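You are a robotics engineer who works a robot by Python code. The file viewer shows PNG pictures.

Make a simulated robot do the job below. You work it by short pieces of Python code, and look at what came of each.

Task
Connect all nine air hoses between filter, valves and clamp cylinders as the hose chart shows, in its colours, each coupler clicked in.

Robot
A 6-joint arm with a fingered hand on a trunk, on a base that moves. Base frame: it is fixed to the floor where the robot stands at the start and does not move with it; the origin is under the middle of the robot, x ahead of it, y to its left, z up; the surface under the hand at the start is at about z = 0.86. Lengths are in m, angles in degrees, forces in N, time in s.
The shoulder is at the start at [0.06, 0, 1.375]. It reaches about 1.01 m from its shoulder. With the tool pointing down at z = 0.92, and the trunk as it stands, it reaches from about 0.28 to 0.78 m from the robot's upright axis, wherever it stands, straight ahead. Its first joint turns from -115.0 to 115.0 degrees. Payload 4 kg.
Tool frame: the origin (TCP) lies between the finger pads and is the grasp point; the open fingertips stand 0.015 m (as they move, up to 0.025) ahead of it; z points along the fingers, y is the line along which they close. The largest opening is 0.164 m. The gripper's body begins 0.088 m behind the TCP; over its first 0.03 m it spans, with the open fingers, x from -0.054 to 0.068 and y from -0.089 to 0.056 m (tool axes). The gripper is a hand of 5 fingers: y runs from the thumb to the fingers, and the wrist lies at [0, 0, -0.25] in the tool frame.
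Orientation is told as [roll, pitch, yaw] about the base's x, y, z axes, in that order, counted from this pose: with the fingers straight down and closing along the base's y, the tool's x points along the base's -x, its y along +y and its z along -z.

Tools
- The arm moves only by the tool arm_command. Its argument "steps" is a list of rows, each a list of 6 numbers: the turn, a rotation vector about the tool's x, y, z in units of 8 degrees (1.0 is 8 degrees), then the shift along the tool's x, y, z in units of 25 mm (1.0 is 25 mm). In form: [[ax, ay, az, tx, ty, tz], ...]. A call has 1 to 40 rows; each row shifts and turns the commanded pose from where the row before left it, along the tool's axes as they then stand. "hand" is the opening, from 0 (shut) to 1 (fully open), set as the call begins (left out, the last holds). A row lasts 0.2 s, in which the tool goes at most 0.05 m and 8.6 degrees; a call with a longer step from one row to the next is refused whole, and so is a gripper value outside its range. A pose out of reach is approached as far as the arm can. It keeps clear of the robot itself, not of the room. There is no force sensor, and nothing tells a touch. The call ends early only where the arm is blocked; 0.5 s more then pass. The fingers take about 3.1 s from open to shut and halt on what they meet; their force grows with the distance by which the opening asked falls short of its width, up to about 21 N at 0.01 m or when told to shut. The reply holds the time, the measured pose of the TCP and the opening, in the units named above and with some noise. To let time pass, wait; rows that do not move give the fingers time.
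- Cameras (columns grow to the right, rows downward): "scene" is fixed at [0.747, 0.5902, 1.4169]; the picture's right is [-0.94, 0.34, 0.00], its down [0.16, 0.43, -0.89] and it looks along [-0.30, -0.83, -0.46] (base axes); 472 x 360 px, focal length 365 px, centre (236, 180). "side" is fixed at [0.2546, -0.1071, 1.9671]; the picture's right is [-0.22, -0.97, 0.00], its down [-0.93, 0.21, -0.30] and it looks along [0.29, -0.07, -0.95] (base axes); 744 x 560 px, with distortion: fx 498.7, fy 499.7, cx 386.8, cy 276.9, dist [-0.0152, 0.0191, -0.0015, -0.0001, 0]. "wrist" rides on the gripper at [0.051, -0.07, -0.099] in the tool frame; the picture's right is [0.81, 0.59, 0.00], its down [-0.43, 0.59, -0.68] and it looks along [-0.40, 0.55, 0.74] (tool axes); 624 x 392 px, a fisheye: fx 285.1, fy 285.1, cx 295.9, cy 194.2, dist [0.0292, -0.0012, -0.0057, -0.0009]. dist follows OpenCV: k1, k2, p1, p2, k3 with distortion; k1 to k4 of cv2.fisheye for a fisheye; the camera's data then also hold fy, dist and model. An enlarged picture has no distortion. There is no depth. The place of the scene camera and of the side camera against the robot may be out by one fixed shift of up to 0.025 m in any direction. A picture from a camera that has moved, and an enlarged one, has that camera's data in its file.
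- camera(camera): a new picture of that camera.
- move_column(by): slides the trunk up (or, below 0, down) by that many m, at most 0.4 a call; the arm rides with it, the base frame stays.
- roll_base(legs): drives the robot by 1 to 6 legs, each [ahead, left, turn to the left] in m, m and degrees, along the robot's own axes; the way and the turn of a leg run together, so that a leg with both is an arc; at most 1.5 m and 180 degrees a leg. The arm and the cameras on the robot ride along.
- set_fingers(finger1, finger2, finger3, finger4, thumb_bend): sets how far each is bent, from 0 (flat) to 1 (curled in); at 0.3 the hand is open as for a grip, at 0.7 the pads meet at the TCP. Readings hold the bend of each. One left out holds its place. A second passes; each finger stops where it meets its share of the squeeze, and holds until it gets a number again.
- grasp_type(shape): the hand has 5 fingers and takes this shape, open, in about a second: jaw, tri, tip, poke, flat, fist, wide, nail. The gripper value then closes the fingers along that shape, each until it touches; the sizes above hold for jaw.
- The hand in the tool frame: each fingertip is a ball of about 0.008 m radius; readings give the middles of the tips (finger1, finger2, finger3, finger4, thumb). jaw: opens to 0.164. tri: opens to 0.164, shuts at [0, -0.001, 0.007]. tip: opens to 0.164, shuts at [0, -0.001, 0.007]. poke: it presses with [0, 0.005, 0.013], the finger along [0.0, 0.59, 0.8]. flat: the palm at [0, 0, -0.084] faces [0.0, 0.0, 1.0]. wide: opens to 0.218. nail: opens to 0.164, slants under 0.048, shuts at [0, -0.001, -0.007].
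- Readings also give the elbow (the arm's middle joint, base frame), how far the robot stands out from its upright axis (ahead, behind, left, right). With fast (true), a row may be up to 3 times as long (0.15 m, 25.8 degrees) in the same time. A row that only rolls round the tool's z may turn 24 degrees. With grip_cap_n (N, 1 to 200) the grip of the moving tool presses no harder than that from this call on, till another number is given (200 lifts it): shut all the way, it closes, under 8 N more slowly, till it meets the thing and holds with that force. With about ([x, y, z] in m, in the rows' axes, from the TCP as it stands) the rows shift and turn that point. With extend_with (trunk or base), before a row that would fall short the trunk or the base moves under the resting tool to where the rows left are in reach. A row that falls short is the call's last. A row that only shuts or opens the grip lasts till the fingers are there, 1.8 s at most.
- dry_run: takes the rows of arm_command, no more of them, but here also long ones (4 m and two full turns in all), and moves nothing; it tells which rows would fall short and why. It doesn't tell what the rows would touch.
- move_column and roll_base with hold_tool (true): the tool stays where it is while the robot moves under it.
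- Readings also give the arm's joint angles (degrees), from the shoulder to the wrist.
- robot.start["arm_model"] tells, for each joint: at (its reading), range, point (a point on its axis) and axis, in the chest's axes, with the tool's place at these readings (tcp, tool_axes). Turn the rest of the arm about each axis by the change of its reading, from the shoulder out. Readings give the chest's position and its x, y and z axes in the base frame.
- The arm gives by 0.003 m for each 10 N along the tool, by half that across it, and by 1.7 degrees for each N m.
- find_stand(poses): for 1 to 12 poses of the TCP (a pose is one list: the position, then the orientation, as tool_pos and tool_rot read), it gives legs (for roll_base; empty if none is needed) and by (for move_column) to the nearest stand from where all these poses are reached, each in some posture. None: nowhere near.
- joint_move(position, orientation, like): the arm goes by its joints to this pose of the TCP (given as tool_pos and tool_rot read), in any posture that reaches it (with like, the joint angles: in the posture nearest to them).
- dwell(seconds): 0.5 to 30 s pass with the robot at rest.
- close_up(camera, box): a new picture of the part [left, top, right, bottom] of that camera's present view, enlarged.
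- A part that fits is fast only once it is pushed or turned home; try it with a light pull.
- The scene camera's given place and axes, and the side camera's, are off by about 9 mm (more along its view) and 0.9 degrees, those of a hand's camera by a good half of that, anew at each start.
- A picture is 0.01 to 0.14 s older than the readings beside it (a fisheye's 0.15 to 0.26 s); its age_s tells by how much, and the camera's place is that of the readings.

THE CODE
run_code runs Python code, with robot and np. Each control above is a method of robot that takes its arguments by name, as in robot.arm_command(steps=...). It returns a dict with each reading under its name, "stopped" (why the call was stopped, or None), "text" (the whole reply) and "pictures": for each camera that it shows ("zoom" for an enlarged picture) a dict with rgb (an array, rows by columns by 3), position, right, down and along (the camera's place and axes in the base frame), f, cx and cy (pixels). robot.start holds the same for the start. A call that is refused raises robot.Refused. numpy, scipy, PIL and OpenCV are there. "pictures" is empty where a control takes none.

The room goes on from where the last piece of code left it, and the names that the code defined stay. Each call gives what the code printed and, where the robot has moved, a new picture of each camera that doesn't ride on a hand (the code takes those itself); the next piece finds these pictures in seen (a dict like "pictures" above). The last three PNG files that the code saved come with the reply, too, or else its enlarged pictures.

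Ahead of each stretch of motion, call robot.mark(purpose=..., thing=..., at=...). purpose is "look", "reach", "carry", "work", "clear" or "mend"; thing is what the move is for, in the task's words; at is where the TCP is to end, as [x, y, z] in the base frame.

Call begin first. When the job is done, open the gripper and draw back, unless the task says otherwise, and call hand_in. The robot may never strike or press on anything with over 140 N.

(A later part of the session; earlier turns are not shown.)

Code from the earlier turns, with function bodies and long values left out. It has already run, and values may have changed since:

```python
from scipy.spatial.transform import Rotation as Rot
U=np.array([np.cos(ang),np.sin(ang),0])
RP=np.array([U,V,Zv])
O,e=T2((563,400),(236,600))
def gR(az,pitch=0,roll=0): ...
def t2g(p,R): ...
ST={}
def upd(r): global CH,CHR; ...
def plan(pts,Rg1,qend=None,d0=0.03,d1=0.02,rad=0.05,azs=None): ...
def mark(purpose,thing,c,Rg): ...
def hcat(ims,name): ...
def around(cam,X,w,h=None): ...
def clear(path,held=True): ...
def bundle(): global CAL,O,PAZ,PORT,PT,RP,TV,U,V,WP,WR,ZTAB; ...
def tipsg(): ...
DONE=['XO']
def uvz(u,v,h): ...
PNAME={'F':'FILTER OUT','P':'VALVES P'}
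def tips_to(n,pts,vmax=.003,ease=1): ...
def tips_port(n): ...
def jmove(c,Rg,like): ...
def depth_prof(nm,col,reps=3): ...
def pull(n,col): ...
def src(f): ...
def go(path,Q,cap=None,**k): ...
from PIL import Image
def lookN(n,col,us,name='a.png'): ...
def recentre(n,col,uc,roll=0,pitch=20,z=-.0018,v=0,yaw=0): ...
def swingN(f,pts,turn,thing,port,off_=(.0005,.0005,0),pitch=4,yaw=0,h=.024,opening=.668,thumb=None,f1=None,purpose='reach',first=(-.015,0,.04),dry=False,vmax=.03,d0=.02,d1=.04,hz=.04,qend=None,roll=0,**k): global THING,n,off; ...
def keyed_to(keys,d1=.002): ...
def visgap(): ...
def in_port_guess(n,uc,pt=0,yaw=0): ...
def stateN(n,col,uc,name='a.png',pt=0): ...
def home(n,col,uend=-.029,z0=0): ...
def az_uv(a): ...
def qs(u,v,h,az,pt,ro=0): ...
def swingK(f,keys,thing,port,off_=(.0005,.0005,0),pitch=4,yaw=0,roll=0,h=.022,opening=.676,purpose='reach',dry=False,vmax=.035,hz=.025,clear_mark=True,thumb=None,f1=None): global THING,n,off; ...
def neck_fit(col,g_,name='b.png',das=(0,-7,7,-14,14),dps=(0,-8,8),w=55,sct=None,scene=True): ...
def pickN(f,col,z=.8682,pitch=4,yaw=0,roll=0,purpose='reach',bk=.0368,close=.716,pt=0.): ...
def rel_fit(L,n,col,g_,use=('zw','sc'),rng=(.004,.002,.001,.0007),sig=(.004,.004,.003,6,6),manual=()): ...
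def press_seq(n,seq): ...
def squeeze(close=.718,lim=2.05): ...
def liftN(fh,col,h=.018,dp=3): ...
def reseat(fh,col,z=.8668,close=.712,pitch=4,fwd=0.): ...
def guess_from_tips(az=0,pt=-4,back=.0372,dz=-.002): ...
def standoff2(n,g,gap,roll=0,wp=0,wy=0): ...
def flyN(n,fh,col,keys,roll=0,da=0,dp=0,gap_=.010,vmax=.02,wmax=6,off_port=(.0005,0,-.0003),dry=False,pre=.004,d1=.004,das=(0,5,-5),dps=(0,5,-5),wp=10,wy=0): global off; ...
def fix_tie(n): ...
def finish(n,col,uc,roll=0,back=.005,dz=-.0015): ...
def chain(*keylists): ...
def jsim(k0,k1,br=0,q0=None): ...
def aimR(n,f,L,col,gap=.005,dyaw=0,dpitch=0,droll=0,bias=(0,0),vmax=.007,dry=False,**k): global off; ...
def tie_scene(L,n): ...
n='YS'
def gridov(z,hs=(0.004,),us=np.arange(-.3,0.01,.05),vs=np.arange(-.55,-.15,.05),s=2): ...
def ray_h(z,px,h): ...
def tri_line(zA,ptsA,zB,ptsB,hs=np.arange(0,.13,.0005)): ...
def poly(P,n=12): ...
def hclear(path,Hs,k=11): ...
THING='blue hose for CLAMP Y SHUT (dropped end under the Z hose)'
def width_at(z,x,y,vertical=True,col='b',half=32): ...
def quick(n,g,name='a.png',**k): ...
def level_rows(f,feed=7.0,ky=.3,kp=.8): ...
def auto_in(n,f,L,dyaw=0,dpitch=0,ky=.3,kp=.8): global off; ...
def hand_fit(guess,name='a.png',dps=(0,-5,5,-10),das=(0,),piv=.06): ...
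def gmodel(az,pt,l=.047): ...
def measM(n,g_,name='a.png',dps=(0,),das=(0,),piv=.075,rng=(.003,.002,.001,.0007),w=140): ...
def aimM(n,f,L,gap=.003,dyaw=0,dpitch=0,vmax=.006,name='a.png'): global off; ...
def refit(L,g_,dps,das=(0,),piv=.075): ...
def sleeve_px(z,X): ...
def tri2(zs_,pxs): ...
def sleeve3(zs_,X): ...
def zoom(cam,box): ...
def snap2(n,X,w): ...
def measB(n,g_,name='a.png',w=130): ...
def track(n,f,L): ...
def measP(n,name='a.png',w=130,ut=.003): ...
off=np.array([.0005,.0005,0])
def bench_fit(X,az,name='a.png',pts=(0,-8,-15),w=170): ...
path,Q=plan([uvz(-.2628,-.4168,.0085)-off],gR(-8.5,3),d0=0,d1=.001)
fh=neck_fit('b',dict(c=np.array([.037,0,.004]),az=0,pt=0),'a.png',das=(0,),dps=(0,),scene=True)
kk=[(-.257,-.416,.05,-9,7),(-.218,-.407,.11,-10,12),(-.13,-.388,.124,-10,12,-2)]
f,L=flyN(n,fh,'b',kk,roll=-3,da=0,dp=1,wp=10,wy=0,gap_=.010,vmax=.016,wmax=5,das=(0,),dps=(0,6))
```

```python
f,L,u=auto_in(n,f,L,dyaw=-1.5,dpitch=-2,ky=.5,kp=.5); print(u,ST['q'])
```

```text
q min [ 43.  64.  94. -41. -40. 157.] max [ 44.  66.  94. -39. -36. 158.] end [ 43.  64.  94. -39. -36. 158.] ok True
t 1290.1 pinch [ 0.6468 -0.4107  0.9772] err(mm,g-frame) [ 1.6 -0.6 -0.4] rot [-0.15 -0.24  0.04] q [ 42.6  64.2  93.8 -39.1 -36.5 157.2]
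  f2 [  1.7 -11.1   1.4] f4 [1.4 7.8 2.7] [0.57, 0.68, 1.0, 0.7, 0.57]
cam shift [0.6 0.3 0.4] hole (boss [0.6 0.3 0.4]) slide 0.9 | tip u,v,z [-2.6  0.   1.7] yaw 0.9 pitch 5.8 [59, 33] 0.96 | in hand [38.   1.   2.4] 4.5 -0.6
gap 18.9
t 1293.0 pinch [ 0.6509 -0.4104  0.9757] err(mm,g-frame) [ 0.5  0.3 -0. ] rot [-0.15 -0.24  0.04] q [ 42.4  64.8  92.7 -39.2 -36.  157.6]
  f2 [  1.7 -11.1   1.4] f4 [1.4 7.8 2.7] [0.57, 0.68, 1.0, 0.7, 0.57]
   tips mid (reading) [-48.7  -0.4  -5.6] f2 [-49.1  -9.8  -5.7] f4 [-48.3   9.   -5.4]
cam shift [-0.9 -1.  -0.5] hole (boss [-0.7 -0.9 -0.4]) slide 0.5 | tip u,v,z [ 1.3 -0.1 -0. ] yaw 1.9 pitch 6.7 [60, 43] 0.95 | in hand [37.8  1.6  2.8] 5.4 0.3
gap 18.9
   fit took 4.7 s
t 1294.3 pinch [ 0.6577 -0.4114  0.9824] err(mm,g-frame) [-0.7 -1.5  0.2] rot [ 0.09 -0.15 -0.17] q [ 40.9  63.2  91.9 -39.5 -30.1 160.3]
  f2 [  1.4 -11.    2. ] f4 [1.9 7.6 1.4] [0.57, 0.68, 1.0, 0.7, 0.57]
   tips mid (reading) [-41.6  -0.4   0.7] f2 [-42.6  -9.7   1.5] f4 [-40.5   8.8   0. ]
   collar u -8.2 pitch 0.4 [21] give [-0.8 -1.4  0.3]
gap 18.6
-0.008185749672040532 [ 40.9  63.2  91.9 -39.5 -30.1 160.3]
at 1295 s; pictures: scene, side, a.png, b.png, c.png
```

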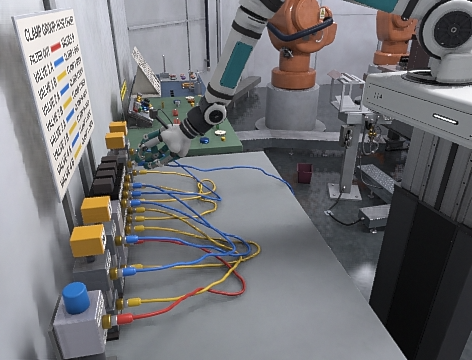

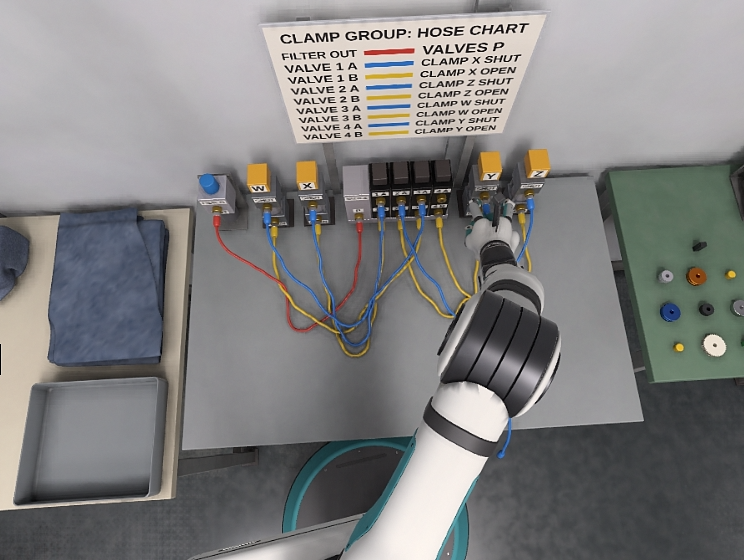

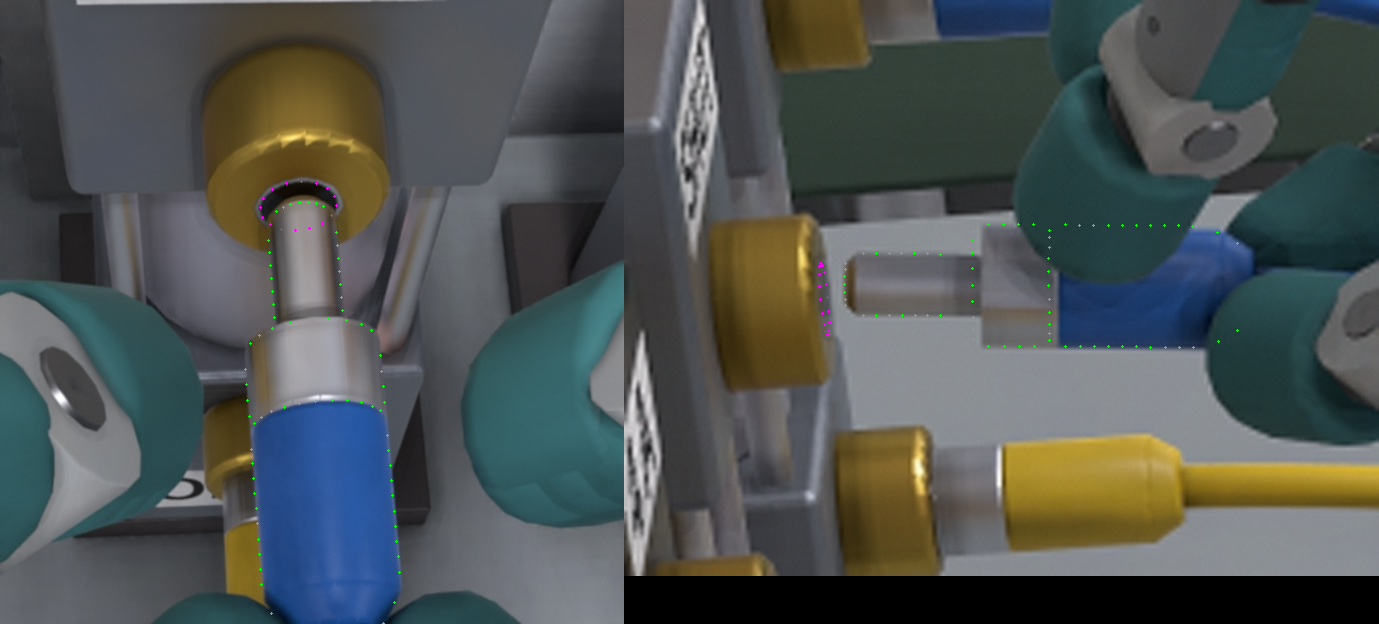

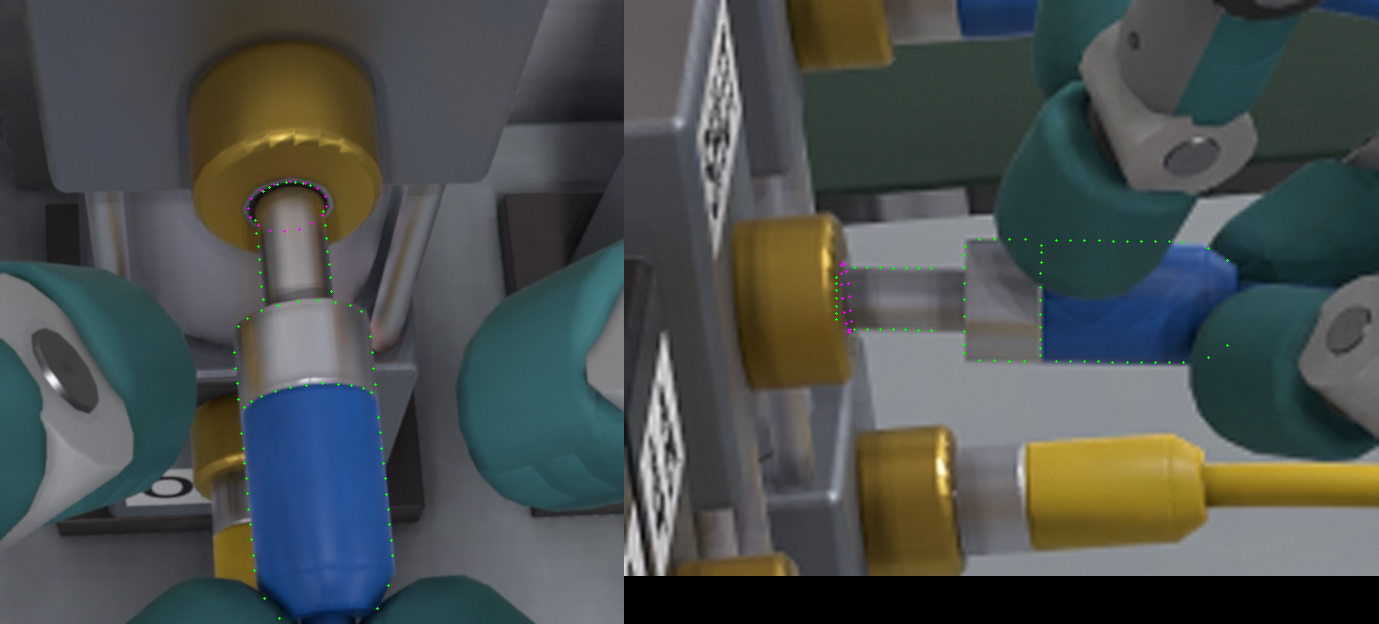

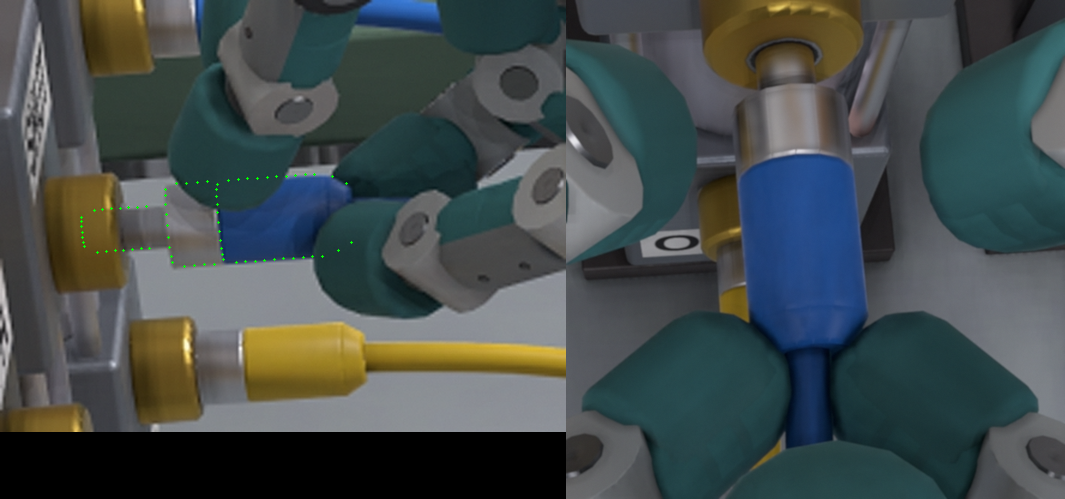

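```python
press_seq(n,[(1.2,0,0,0,0),(1.2,0,0,0,0),(0,0,-.2,.8,4),(0,0,-.2,.8,4.5),(0,0,-.2,.8,4.5),(0,0,-.2,.8,4)])
u=lookN(n,'b',(-.007,-.009,-.005,-.003),'c.png'); cc,Rg=t2g(ST['cp'],ST['cR']); print(Rot.from_matrix(Rg).as_euler('ZYX',degrees=True)*[1,-1,1]-[PAZ,0,0],ST['q'],'vis %.2f'%visgap(),RP@off)
```

```text
t 1296.2 pinch [ 0.6598 -0.4103  0.9808] err(mm,g-frame) [-1.7  0.1  0.4] rot [-0.19  0.49 -0.01] q [ 44.2  70.6  90.4 -37.9 -52.3 154.3]
  f2 [  1.4 -11.    2. ] f4 [1.3 9.5 1.7] [0.57, 0.68, 1.0, 0.69, 0.57]
   tips mid (reading) [-40.4   2.1  -0.5] f2 [-40.8  -8.2  -0. ] f4 [-40.   12.3  -1. ]
   collar u -5.6 pitch 0.6 [28] give [-1.7  0.1 -0.2]
gap 20.6
[-1.5235 20.2869 -1.9504] [ 44.2  70.6  90.4 -37.9 -52.3 154.3] vis 3.46 [ 0.0005  0.0001 -0.0004]
at 1296 s; pictures: scene, side, c.png
```

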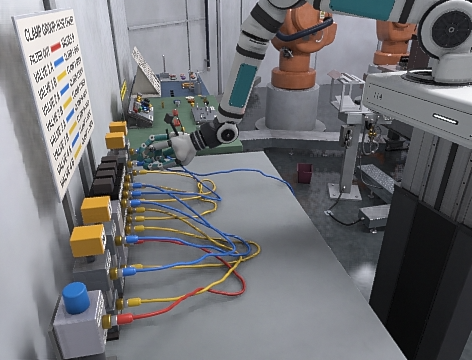

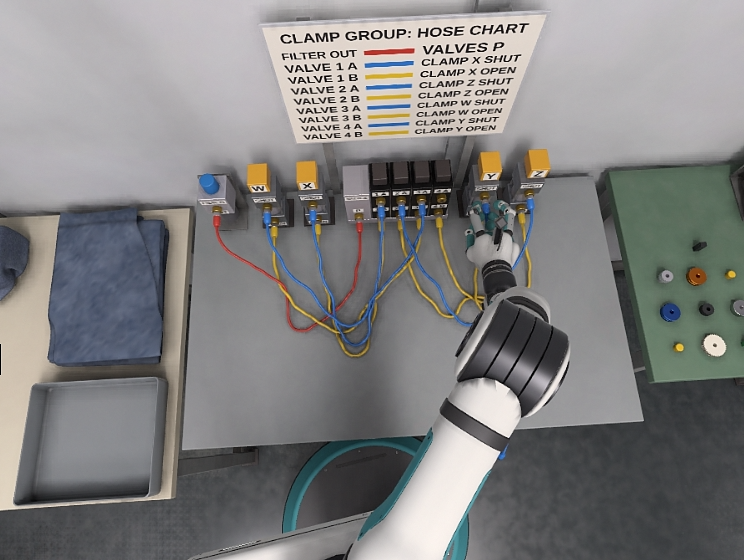

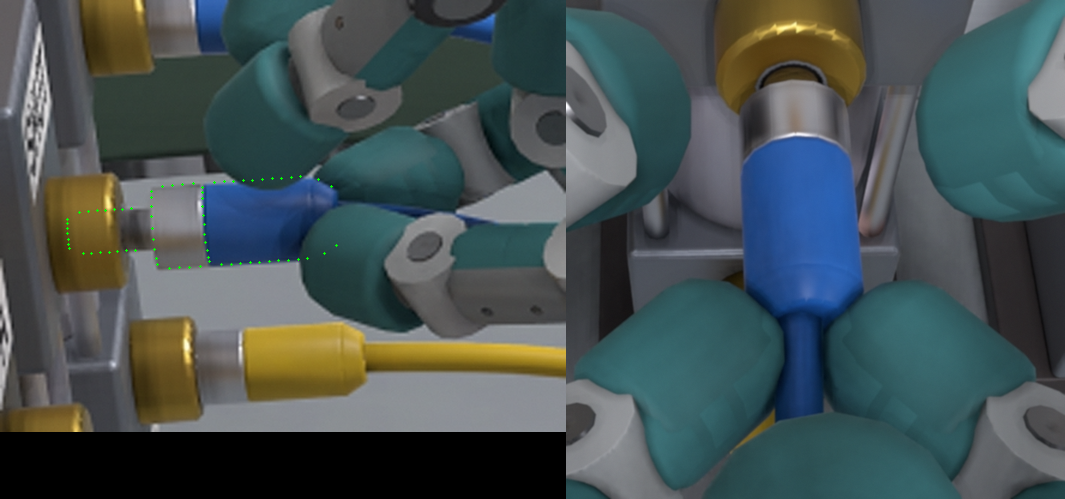

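```python
robot.mark(purpose='work',thing=THING+', into '+PNAME[n],at=[float(x) for x in ST['cp']+U*.011])
tips_to(n,[(-.034,0,.001),(-.0275,0,.0018)]); m=tips_port(n)
u=lookN(n,'b',(-.0003,-.002,-.004,-.0065),'b.png'); d=depth_prof(n,'b',2)
if u>-.0008 and 8.5<d<9.08:
    d=pull(n,'b'); print('SEATED' if d<9.08 else 'CAME OUT',d)
```

```text
t 1297.5 pinch [ 0.6635 -0.4142  0.982 ] err(mm,g-frame) [-8.1 -0.6  0.1] rot [-0.05  0.7  -0.07] q [ 44.1  70.6  89.4 -38.3 -51.2 155.2]
  f2 [  0.2 -10.8   0.3] f4 [0.2 8.8 0.2] [0.57, 0.68, 1.0, 0.69, 0.57]
   tips mid (reading) [-36.7  -1.4  -1.2] f2 [-37.1 -11.2  -0.8] f4 [-36.3   8.4  -1.5]
   collar u -4.2 pitch -1.2 [29] give [-7.7 -0.4 -2.6]
gap 19.6
YS sleeve front -13.06 boss front -0.07 -> 12.99 [12.98 12.99]
at 1298 s; pictures: scene, side, b.png
```

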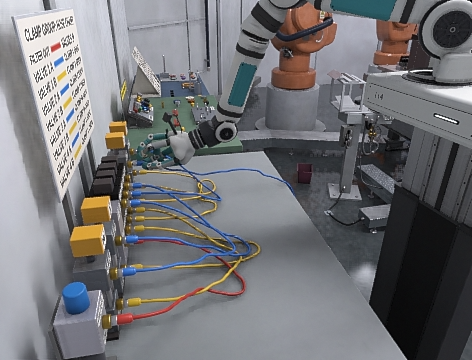

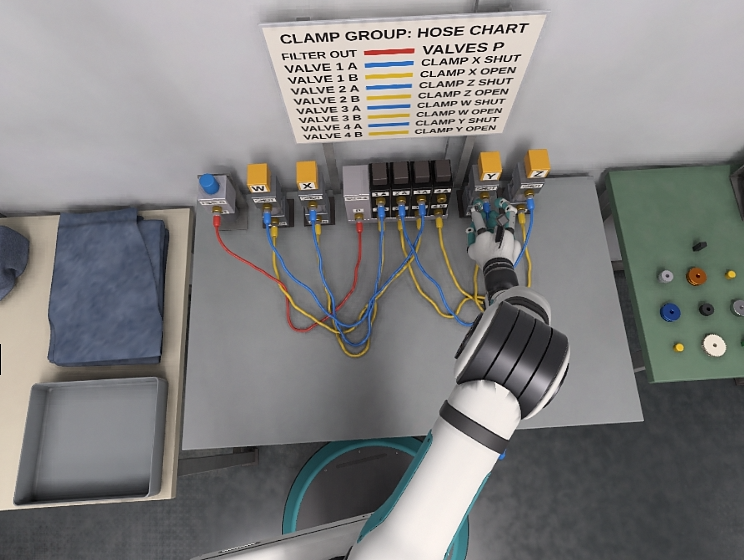

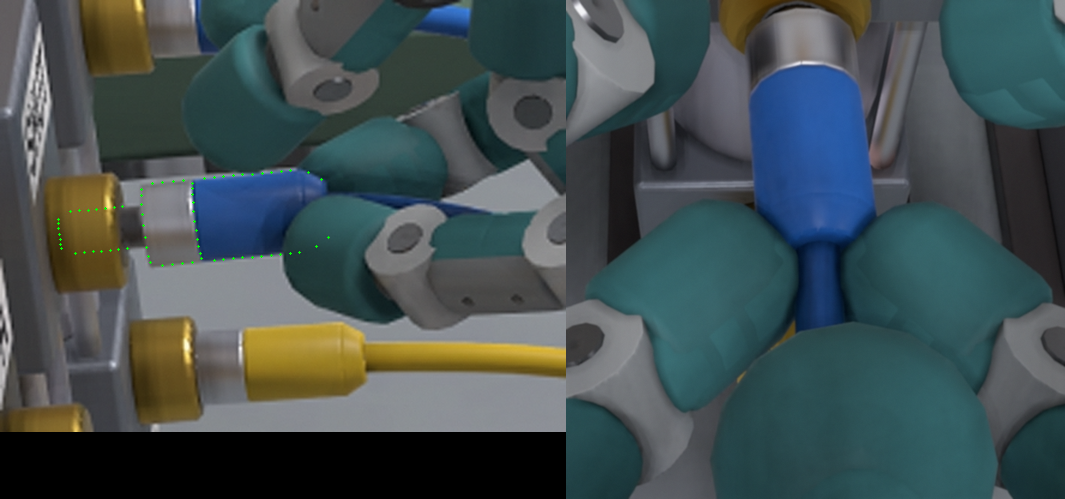

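```python
tips_to(n,[(-.0385,0,0)],vmax=.004)
m=recentre(n,'b',-.0042,z=-.0006,roll=-2,yaw=0)
u=lookN(n,'b',(-.004,-.006,-.002),'c.png'); print('vis %.2f'%visgap())
```

```text
t 1298.6 pinch [ 0.6611 -0.4127  0.9824] err(mm,g-frame) [ 0.4  0.7 -0.5] rot [-0.02  0.35  0.04] q [ 44.4  70.5  90.2 -38.4 -52.3 154.6]
  f2 [  1.4 -10.2   0.8] f4 [0.7 9.4 1.4] [0.57, 0.68, 1.0, 0.69, 0.57]
t 1300.7 pinch [ 0.6554 -0.4127  0.9825] err(mm,g-frame) [ 0.3 -0.3  0.2] rot [-0.02  0.19 -0.07] q [ 45.6  70.5  90.  -42.3 -52.8 155.9]
  f2 [ -0.2 -16.6  -0.5] f4 [-0.  16.1 -0.2] [0.57, 0.66, 1.0, 0.66, 0.57]
   tips mid (reading) [-45.   -0.6  -1.4] f2 [-45. -17.  -1.] f4 [-45.   15.8  -1.8]
  f2 [ 0.8 -9.6  1.5] f4 [1.3 8.2 1.7] [0.57, 0.69, 1.0, 0.69, 0.57]
   tips mid (reading) [-45.7  -0.5  -0. ] f2 [-45.9  -9.3   0.1] f4 [-45.5   8.4  -0.1]
   collar u -4.2 pitch 1.7 [30] give [-0.9  0.3 -0.6]
gap 17.8
vis 2.52
at 1302 s; pictures: scene, side, c.png
```

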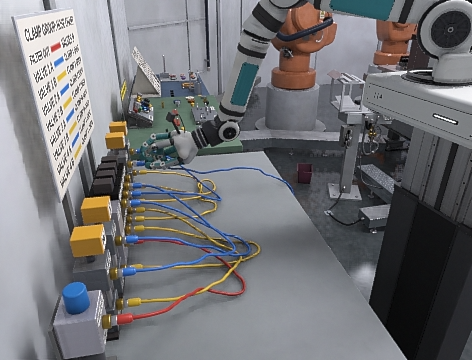

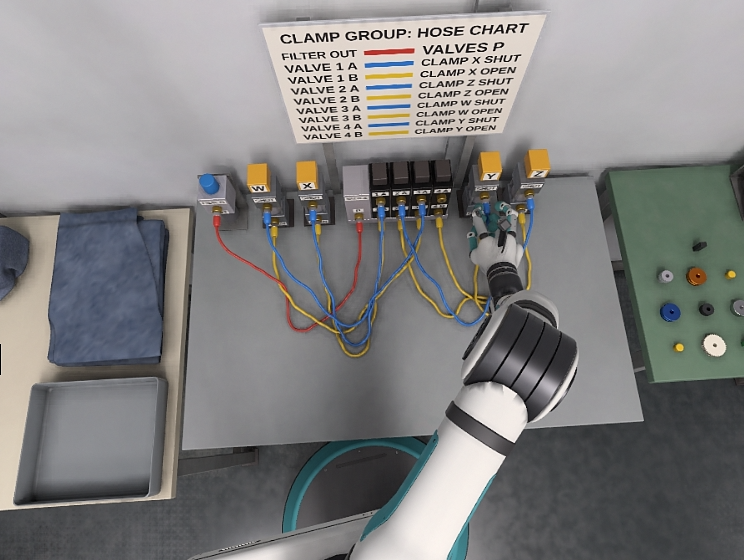

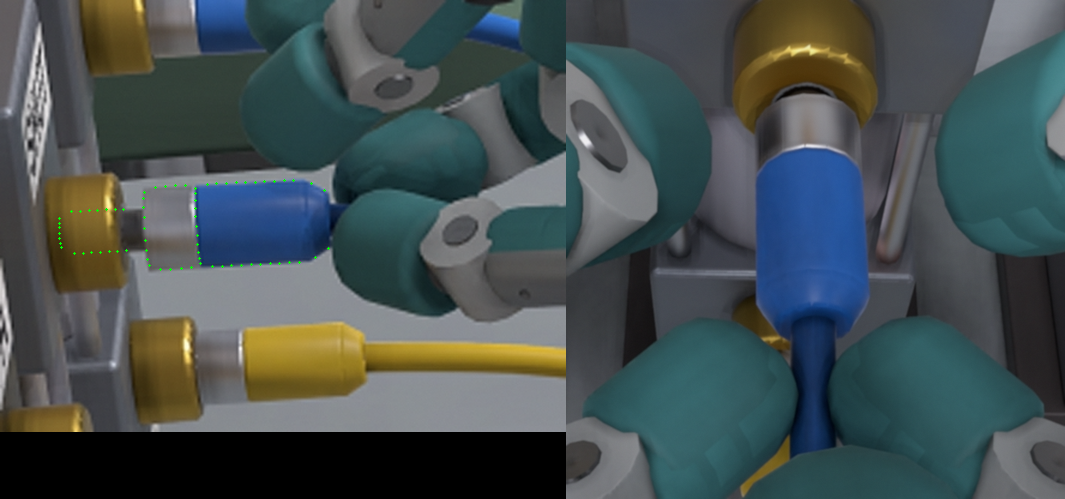

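```python
ok=home(n,'b',uend=-.0275,z0=.0004); print(ok)
```

```text
t 1303.4 pinch [ 0.6637 -0.4129  0.9844] err(mm,g-frame) [-7.3  0.9  2.6] rot [ 0.29  0.54 -0.14] q [ 44.9  70.8  88.4 -42.4 -51.  157.1]
  f2 [ 2.2 -8.9  0.9] f4 [1.3 8.2 1.7] [0.57, 0.69, 1.0, 0.69, 0.57]
   tips mid (reading) [-35.7   0.6   2.7] f2 [-35.1  -8.    2.7] f4 [-36.2   9.1   2.7]
   collar u -1.9 pitch 1.1 [32] give [-7.8  0.9  0. ]
gap 17.1
YS sleeve front -9.19 boss front -0.14 -> 9.05 [9.04 9.05]
False
at 1304 s; pictures: scene, side, b.png
```

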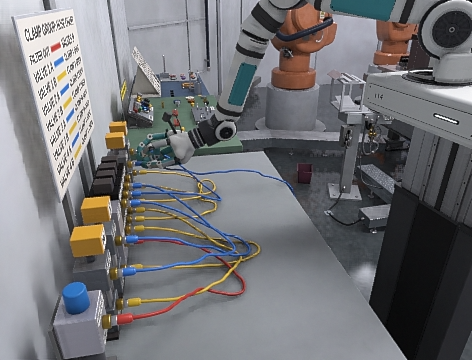

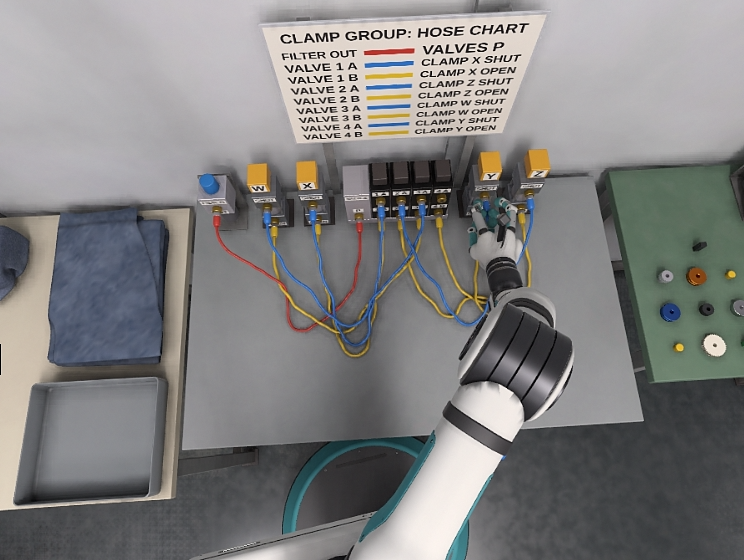

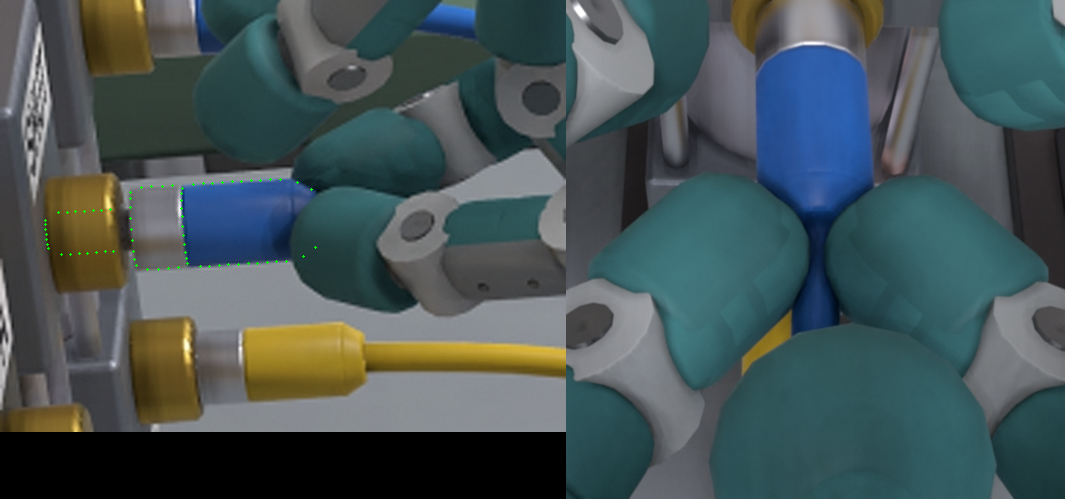

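```python
u=lookN(n,'b',(-.0003,-.002,-.004),'b.png'); d=depth_prof(n,'b',3)
if u>-.0008 and 8.5<d<9.08:
    d=pull(n,'b'); print('SEATED' if d<9.08 else 'CAME OUT',d)
```

```text
collar u -0.2 pitch 0.1 [30] give [-7.8  0.9  0. ]
gap 17.1
YS sleeve front -9.19 boss front -0.15 -> 9.04 [9.04 9.04 9.05]
t 1305.4 pinch [ 0.6563 -0.412   0.9832] err(mm,g-frame) [ 1.8  0.6 -0.2] rot [0.09 0.03 0.11] q [ 45.6  70.5  90.1 -42.4 -52.8 155.9]
  f2 [ 1.5 -9.2  1.4] f4 [ 2.6 10.3  1.2] [0.57, 0.69, 1.0, 0.68, 0.57]
   tips mid (reading) [-42.8   1.1   1.6] f2 [-43.3  -8.6   1.8] f4 [-42.3  10.8   1.3]
   collar u -0.2 pitch 2.0 [32] give [1.8 0.6 0.4]
YS sleeve front -9.21 boss front -0.16 -> 9.05 [9.05]
SEATED 9.050981519078405
at 1306 s; pictures: scene, side, b.png, a.png
```

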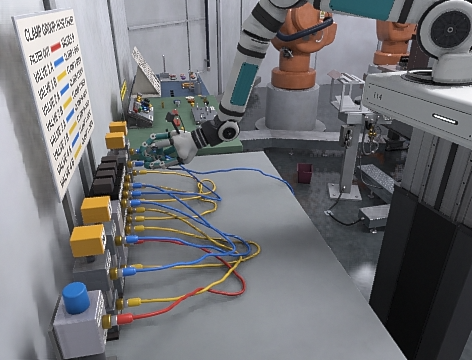

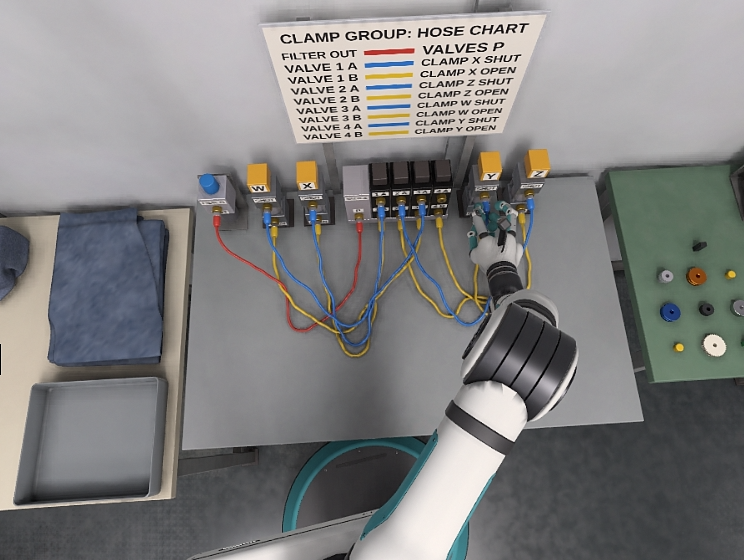

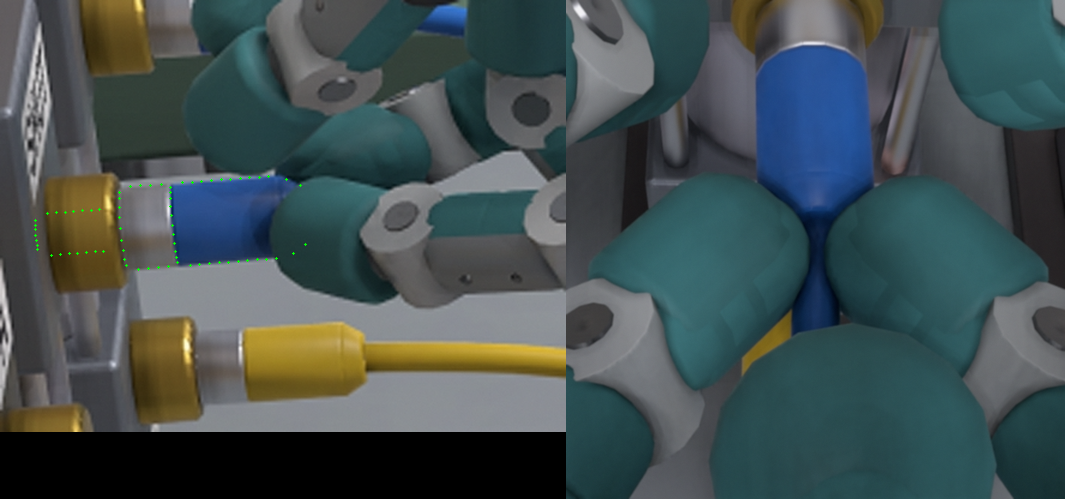

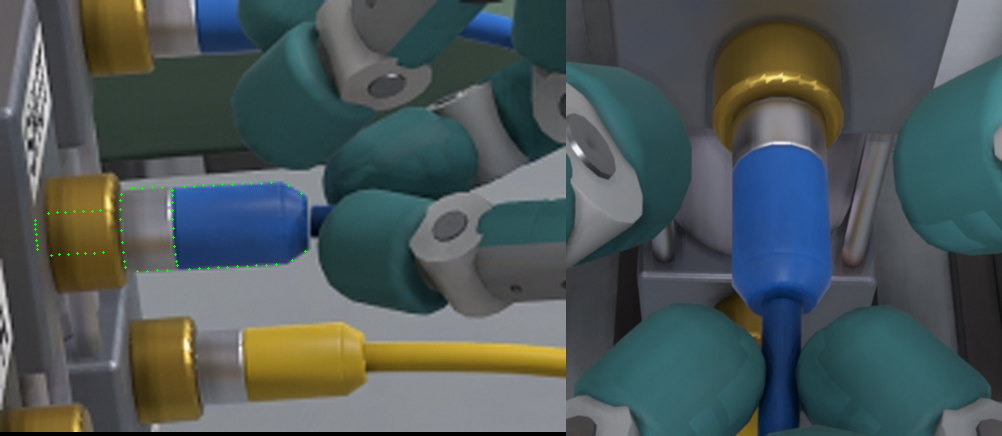

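```python
DONE.append('YS')
print([round(depth_prof(k,c,1),2) for k,c in (('YO','y'),('ZS','b'))])
print('robot axis in uv',RP@(-O), 'edge pt base',uvz(-.52,-.385,-.105))
for az in (200,170,140,110,80):
    for pt in (-85,-70,-50): qs(-.52,-.385,-.105,az,pt)
r=robot.dwell.__doc__ if hasattr(robot.dwell,'__doc__') else None
print({k:v for k,v in robot.start.items() if k not in ('pictures','text','arm_model')})
```

```text
YO sleeve front -8.92 boss front 0.04 -> 8.96 [8.96]
ZS sleeve front -9.05 boss front -0.10 -> 8.96 [8.96]
[np.float64(8.96), np.float64(8.96)]
robot axis in uv [-0.7597 -0.0814 -0.9836] edge pt base [ 0.1861 -0.339   0.756 ]
(-0.52, -0.385, -0.105, 200, -85, 0) [([94, 85, 94, 66, 37, 144], True), ([94, 85, 94, -114, -37, -36], True)]
(-0.52, -0.385, -0.105, 200, -70, 0) [([86, 80, 103, 80, 21, 138], True), ([86, 80, 103, -100, -21, -42], True)]
(-0.52, -0.385, -0.105, 200, -50, 0) [([72, 76, 108, 153, 4, 78], True), ([72, 76, 108, -27, -4, -102], True)]
(-0.52, -0.385, -0.105, 170, -85, 0) [([96, 85, 106, 108, 39, 126], True), ([96, 85, 106, -72, -39, -54], True)]
(-0.52, -0.385, -0.105, 170, -70, 0) [([86, 80, 110, 125, 26, 122], True), ([86, 80, 110, -55, -26, -58], True)]
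(-0.52, -0.385, -0.105, 170, -50, 0) [([72, 76, 109, 164, 6, 98], True), ([72, 76, 109, -16, -6, -82], True)]
(-0.52, -0.385, -0.105, 140, -85, 0) [([89, 88, 114, 145, 54, 123], True), ([89, 88, 114, -35, -54, -57], True)]
(-0.52, -0.385, -0.105, 140, -70, 0) [([80, 81, 116, 156, 36, 126], True), ([80, 81, 116, -24, -36, -54], True)]
(-0.52, -0.385, -0.105, 140, -50, 0) [([71, 76, 110, 172, 8, 121], False), ([71, 76, 110, -8, -8, -59], True)]
(-0.52, -0.385, -0.105, 110, -85, 0) [([70, 90, 117, 0, -64, -36], True), ([70, 90, 117, -180, 64, 144], False)]
(-0.52, -0.385, -0.105, 110, -70, 0) [([70, 81, 118, 0, -41, -36], True), ([70, 81, 118, -180, 41, 144], False)]
(-0.52, -0.385, -0.105, 110, -50, 0) [([70, 76, 110, 0, -8, -36], True), ([70, 76, 110, -180, 8, 144], False)]
(-0.52, -0.385, -0.105, 80, -85, 0) [([50, 88, 114, -145, 54, 165], True), ([50, 88, 114, 35, -54, -15], True)]
(-0.52, -0.385, -0.105, 80, -70, 0) [([60, 81, 116, 25, -36, -18], True), ([60, 81, 116, -155, 36, 162], True)]
(-0.52, -0.385, -0.105, 80, -50, 0) [([69, 76, 110, 8, -8, -13], True), ([69, 76, 110, -172, 8, 167], False)]
{'stopped': None, 'clock': 0.0, 'tool_pos': [0.2552, -0.4045, 1.2328], 'tool_rot': [0.0, 0.0, -0.1], 'gripper_width': 0.1641, 'shape': 'jaw', 'bend': [0.3, 0.3, 0.3, 0.3, 0.3], 'fingertips': [[0.0839, -0.0289, 0.0076], [0.053, 0.073, 0.0068], [-0.053, 0.0732, 0.0076], [-0.084, -0.0277, 0.0067], [0.0006, -0.0904, 0.007]], 'joint angles': [64.1, 12.1, 0.0, 117.5, 0.0, 50.4, -154.1], 'elbow': [0.1096, -0.1018, 1.7105], 'trunk travel left (down, up)': [-0.903, 0.087], 'robot x, y, heading': [-0.0003, 0.0017, 0.0], 'stands out': [0.353, 0.308, 0.308, 0.503], 'chest position': [0.0005, -0.0006, 1.374], 'chest axes': [[1.0, 0.0, -0.0003], [0.0, 1.0, 0.0005], [0.0003, -0.0005, 1.0]]}
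at 1306 s; pictures: 3013_zoom.png, 3014_zoom.png
```

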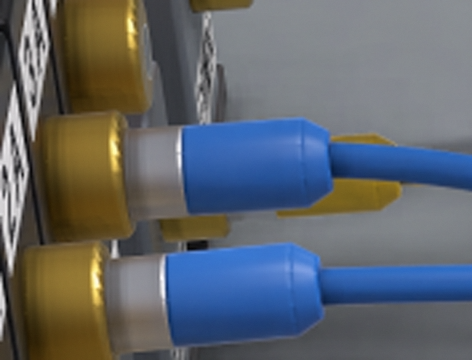

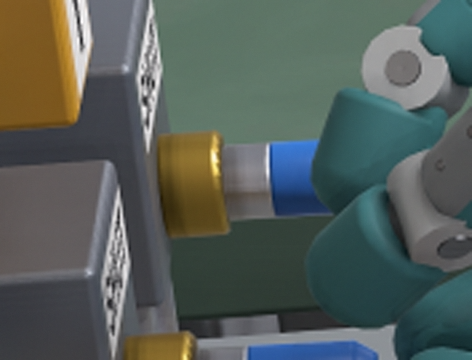

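```python
zs=around('scene',uvz(-.40,-.385,.02),95); gridov(zs,us=np.arange(-.5,-.24,.05),vs=np.arange(-.5,-.24,.05),s=2.4).save('a.png')
for u_,h_,pt in ((-.46,.012,0),(-.47,.01,-10),(-.495,.0,-25),(-.505,-.015,-40)): qs(u_,-.385,h_,170,pt)
for az in (125,80,35,-9.5): qs(-.38,-.27,.08,az,0)
```

```text
(-0.46, -0.385, 0.012, 170, 0, 0) [([46, 77, 82, -29, 65, -49], True), ([46, 77, 82, 151, -65, 131], True)]
(-0.47, -0.385, 0.01, 170, -10, 0) [([49, 71, 93, -30, 52, -49], True), ([49, 71, 93, 150, -52, 131], True)]
(-0.495, -0.385, 0.0, 170, -25, 0) [([56, 64, 107, -34, 30, -49], True), ([56, 64, 107, 146, -30, 131], True)]
(-0.505, -0.385, -0.015, 170, -40, 0) [([64, 62, 115, -42, 10, -48], True), ([64, 62, 115, 138, -10, 132], True)]
(-0.38, -0.27, 0.08, 125, 0, 0) [([46, 69, 84, 7, 74, -32], True), ([46, 69, 84, -173, -74, 148], False)]
(-0.38, -0.27, 0.08, 80, 0, 0) [([60, 65, 97, 32, 63, -23], True), ([60, 65, 97, -148, -63, 157], True)]
(-0.38, -0.27, 0.08, 35, 0, 0) [([70, 59, 118, 73, 49, -33], True), ([70, 59, 118, -107, -49, 147], True)]
(-0.38, -0.27, 0.08, -9.5, 0, 0) [([66, 60, 138, 134, 59, -53], True), ([66, 60, 138, -46, -59, 127], True)]
at 1306 s; pictures: a.png
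```

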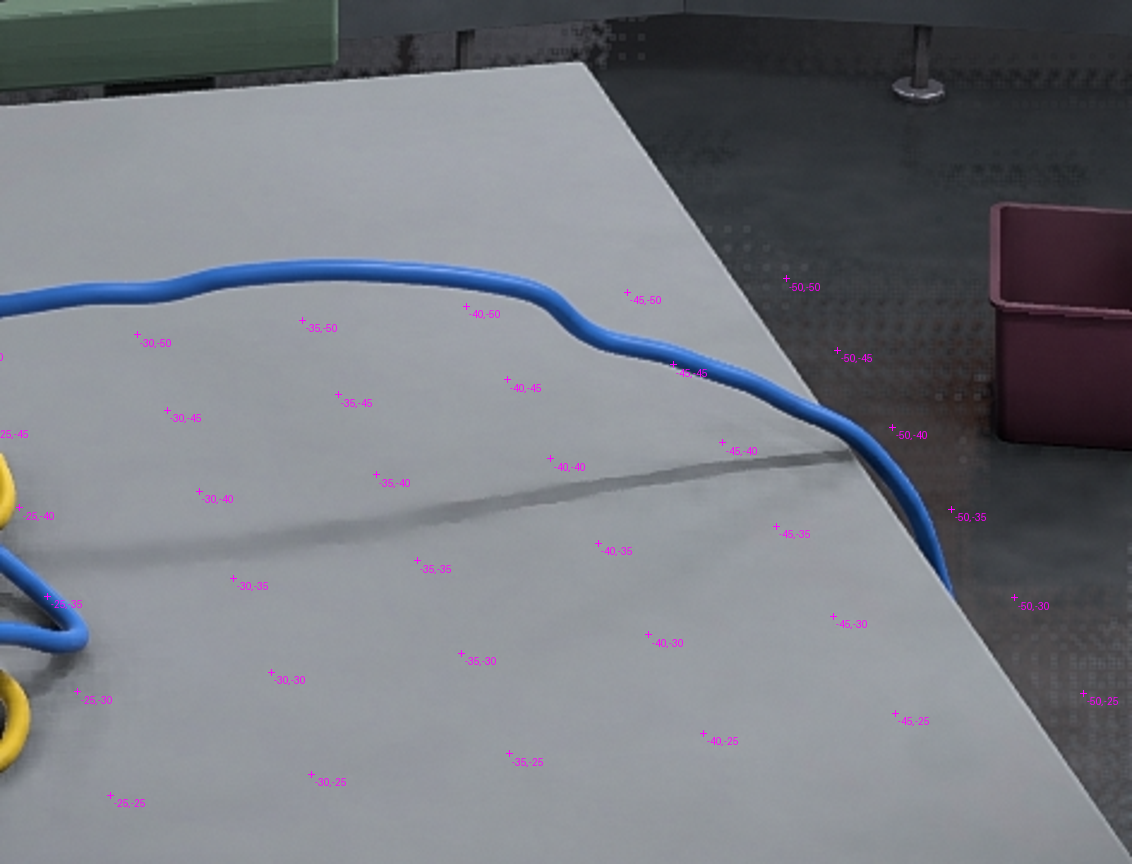

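```python
ka=[(-.06,-.38,.168,-11,16,-1),(-.20,-.37,.255,-25,2,0)]
(path,Q),=chain(ka); clear(path,False)
for kb in ((-.49,-.39,.15,170,-25),(-.49,-.39,.12,170,-25)):
    q1=jsim(None,kb,0,q0=Q[-1])
```

```text
q min [ 46.  32.  90. -43. -53. 156.] max [ 48.  71. 127. -34. -32. 159.] end [ 48.  32. 127. -35. -32. 159.] ok True
max u (mm) [ -25.  -30.  -39.  -51.  -66.  -82.  -99. -115. -132. -148. -165.] worst -25
min h (mm) [108. 130. 148. 164. 178. 189. 200. 212. 223. 234. 245.] worst 108
nose pitch [20, 18, 16, 15, 13, 11, 9, 7, 5, 4, 2]
[ 48.  32. 127. -35. -32. 159.] [ 56.  41. 118. -26.  40. -59.]
max u (mm) [-165. -189. -208. -230. -258. -289. -309. -337. -341. -343. -344.] worst -165
min h (mm) [245. 215. 190. 171. 156. 143. 137. 132. 132. 133. 141.] worst 132
nose pitch [2, -7, -19, -33, -47, -57, -60, -54, -44, -33, -25]
[[-0.2   -0.37   0.255]
 [-0.231 -0.389  0.225]
 [-0.265 -0.403  0.199]
 [-0.301 -0.413  0.179]
 [-0.339 -0.418  0.163]
 [-0.377 -0.418  0.152]
 [-0.415 -0.413  0.146]
 [-0.453 -0.404  0.145]
 [-0.489 -0.391  0.15 ]]
[ 48.  32. 127. -35. -32. 159.] [ 56.  46. 116. -27.  38. -57.]
max u (mm) [-165. -189. -207. -229. -257. -289. -309. -336. -340. -342. -344.] worst -165
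min h (mm) [245. 212. 184. 162. 143. 127. 118. 110. 106. 104. 109.] worst 104
nose pitch [2, -7, -19, -33, -46, -56, -59, -53, -43, -33, -25]
[[-0.2   -0.37   0.255]
 [-0.231 -0.388  0.221]
 [-0.265 -0.402  0.191]
 [-0.301 -0.411  0.167]
 [-0.338 -0.415  0.147]
 [-0.377 -0.415  0.131]
 [-0.415 -0.41   0.121]
 [-0.453 -0.401  0.117]
 [-0.49  -0.389  0.118]]
at 1306 s; pictures: none, as the robot has not moved
```

```python
kb=(-.49,-.39,.135,170,-25); q1=jsim(None,kb,0,q0=Q[-1])
mark('clear',THING+' at '+PNAME[n],uvz(*ka[-1][:3]),gR(-25,2))
upd(robot.set_fingers(finger2=.668,finger4=.668))
path,Q,ix=keyed_to(ka); go(path,Q,vmax=.035,wmax=8)
THING='blue hose coupler for VALVE 4 A (hanging over the bench edge)'; n='4A'; off=np.array([.0005,.0005,0])
mark('mend',THING,uvz(-.495,-.39,0),gR(170,-30))
jmove(uvz(*kb[:3]),gR(*kb[3:]),q1); tipsg()
w=robot.camera(camera='wrist')['pictures']['wrist']['rgb']; Image.fromarray(w).resize((1248,784),Image.BICUBIC).save('a.png')
zs=around('scene',uvz(-.46,-.385,.02),70); zd=around('side',uvz(-.50,-.385,-.04),110)
hcat([gridov(zs,us=np.arange(-.5,-.34,.05),vs=np.arange(-.5,-.24,.05),s=1.55),Image.fromarray(zd['rgb'])],'b.png')
```

```text
[ 48.  32. 127. -35. -32. 159.] [ 56.  43. 117. -27.  39. -58.]
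max u (mm) [-165. -189. -207. -229. -257. -288. -308. -335. -340. -341. -343.] worst -165
min h (mm) [245. 214. 188. 168. 151. 137. 130. 124. 122. 122. 128.] worst 121
nose pitch [2, -7, -19, -33, -46, -57, -60, -54, -44, -33, -25]
[[-0.2   -0.37   0.255]
 [-0.231 -0.388  0.223]
 [-0.264 -0.403  0.196]
 [-0.3   -0.412  0.174]
 [-0.338 -0.418  0.157]
 [-0.375 -0.418  0.144]
 [-0.414 -0.414  0.136]
 [-0.451 -0.406  0.134]
 [-0.488 -0.394  0.138]]
t 1308.7 pinch [ 0.5035 -0.3764  1.1161] err(mm,g-frame) [-1.   0.4  0.1] rot [-0.02 -0.05 -0.01] q [ 47.8  32.  127.7 -33.8 -32.1 158.6]
t 1314.5 None err [0.9 0.2 0.1] [-0.01 -0.17  0.09] [ 55.7  43.  117.5 -26.4  38.8 -58.2] [ 0.0011 -0.0022  1.3717]
  f2 [ -0.1 -15.8   1.5] f4 [ 0.9 15.4  0.4] [0.57, 0.66, 1.0, 0.66, 0.57]
at 1314 s; pictures: scene, side, a.png, b.png
```

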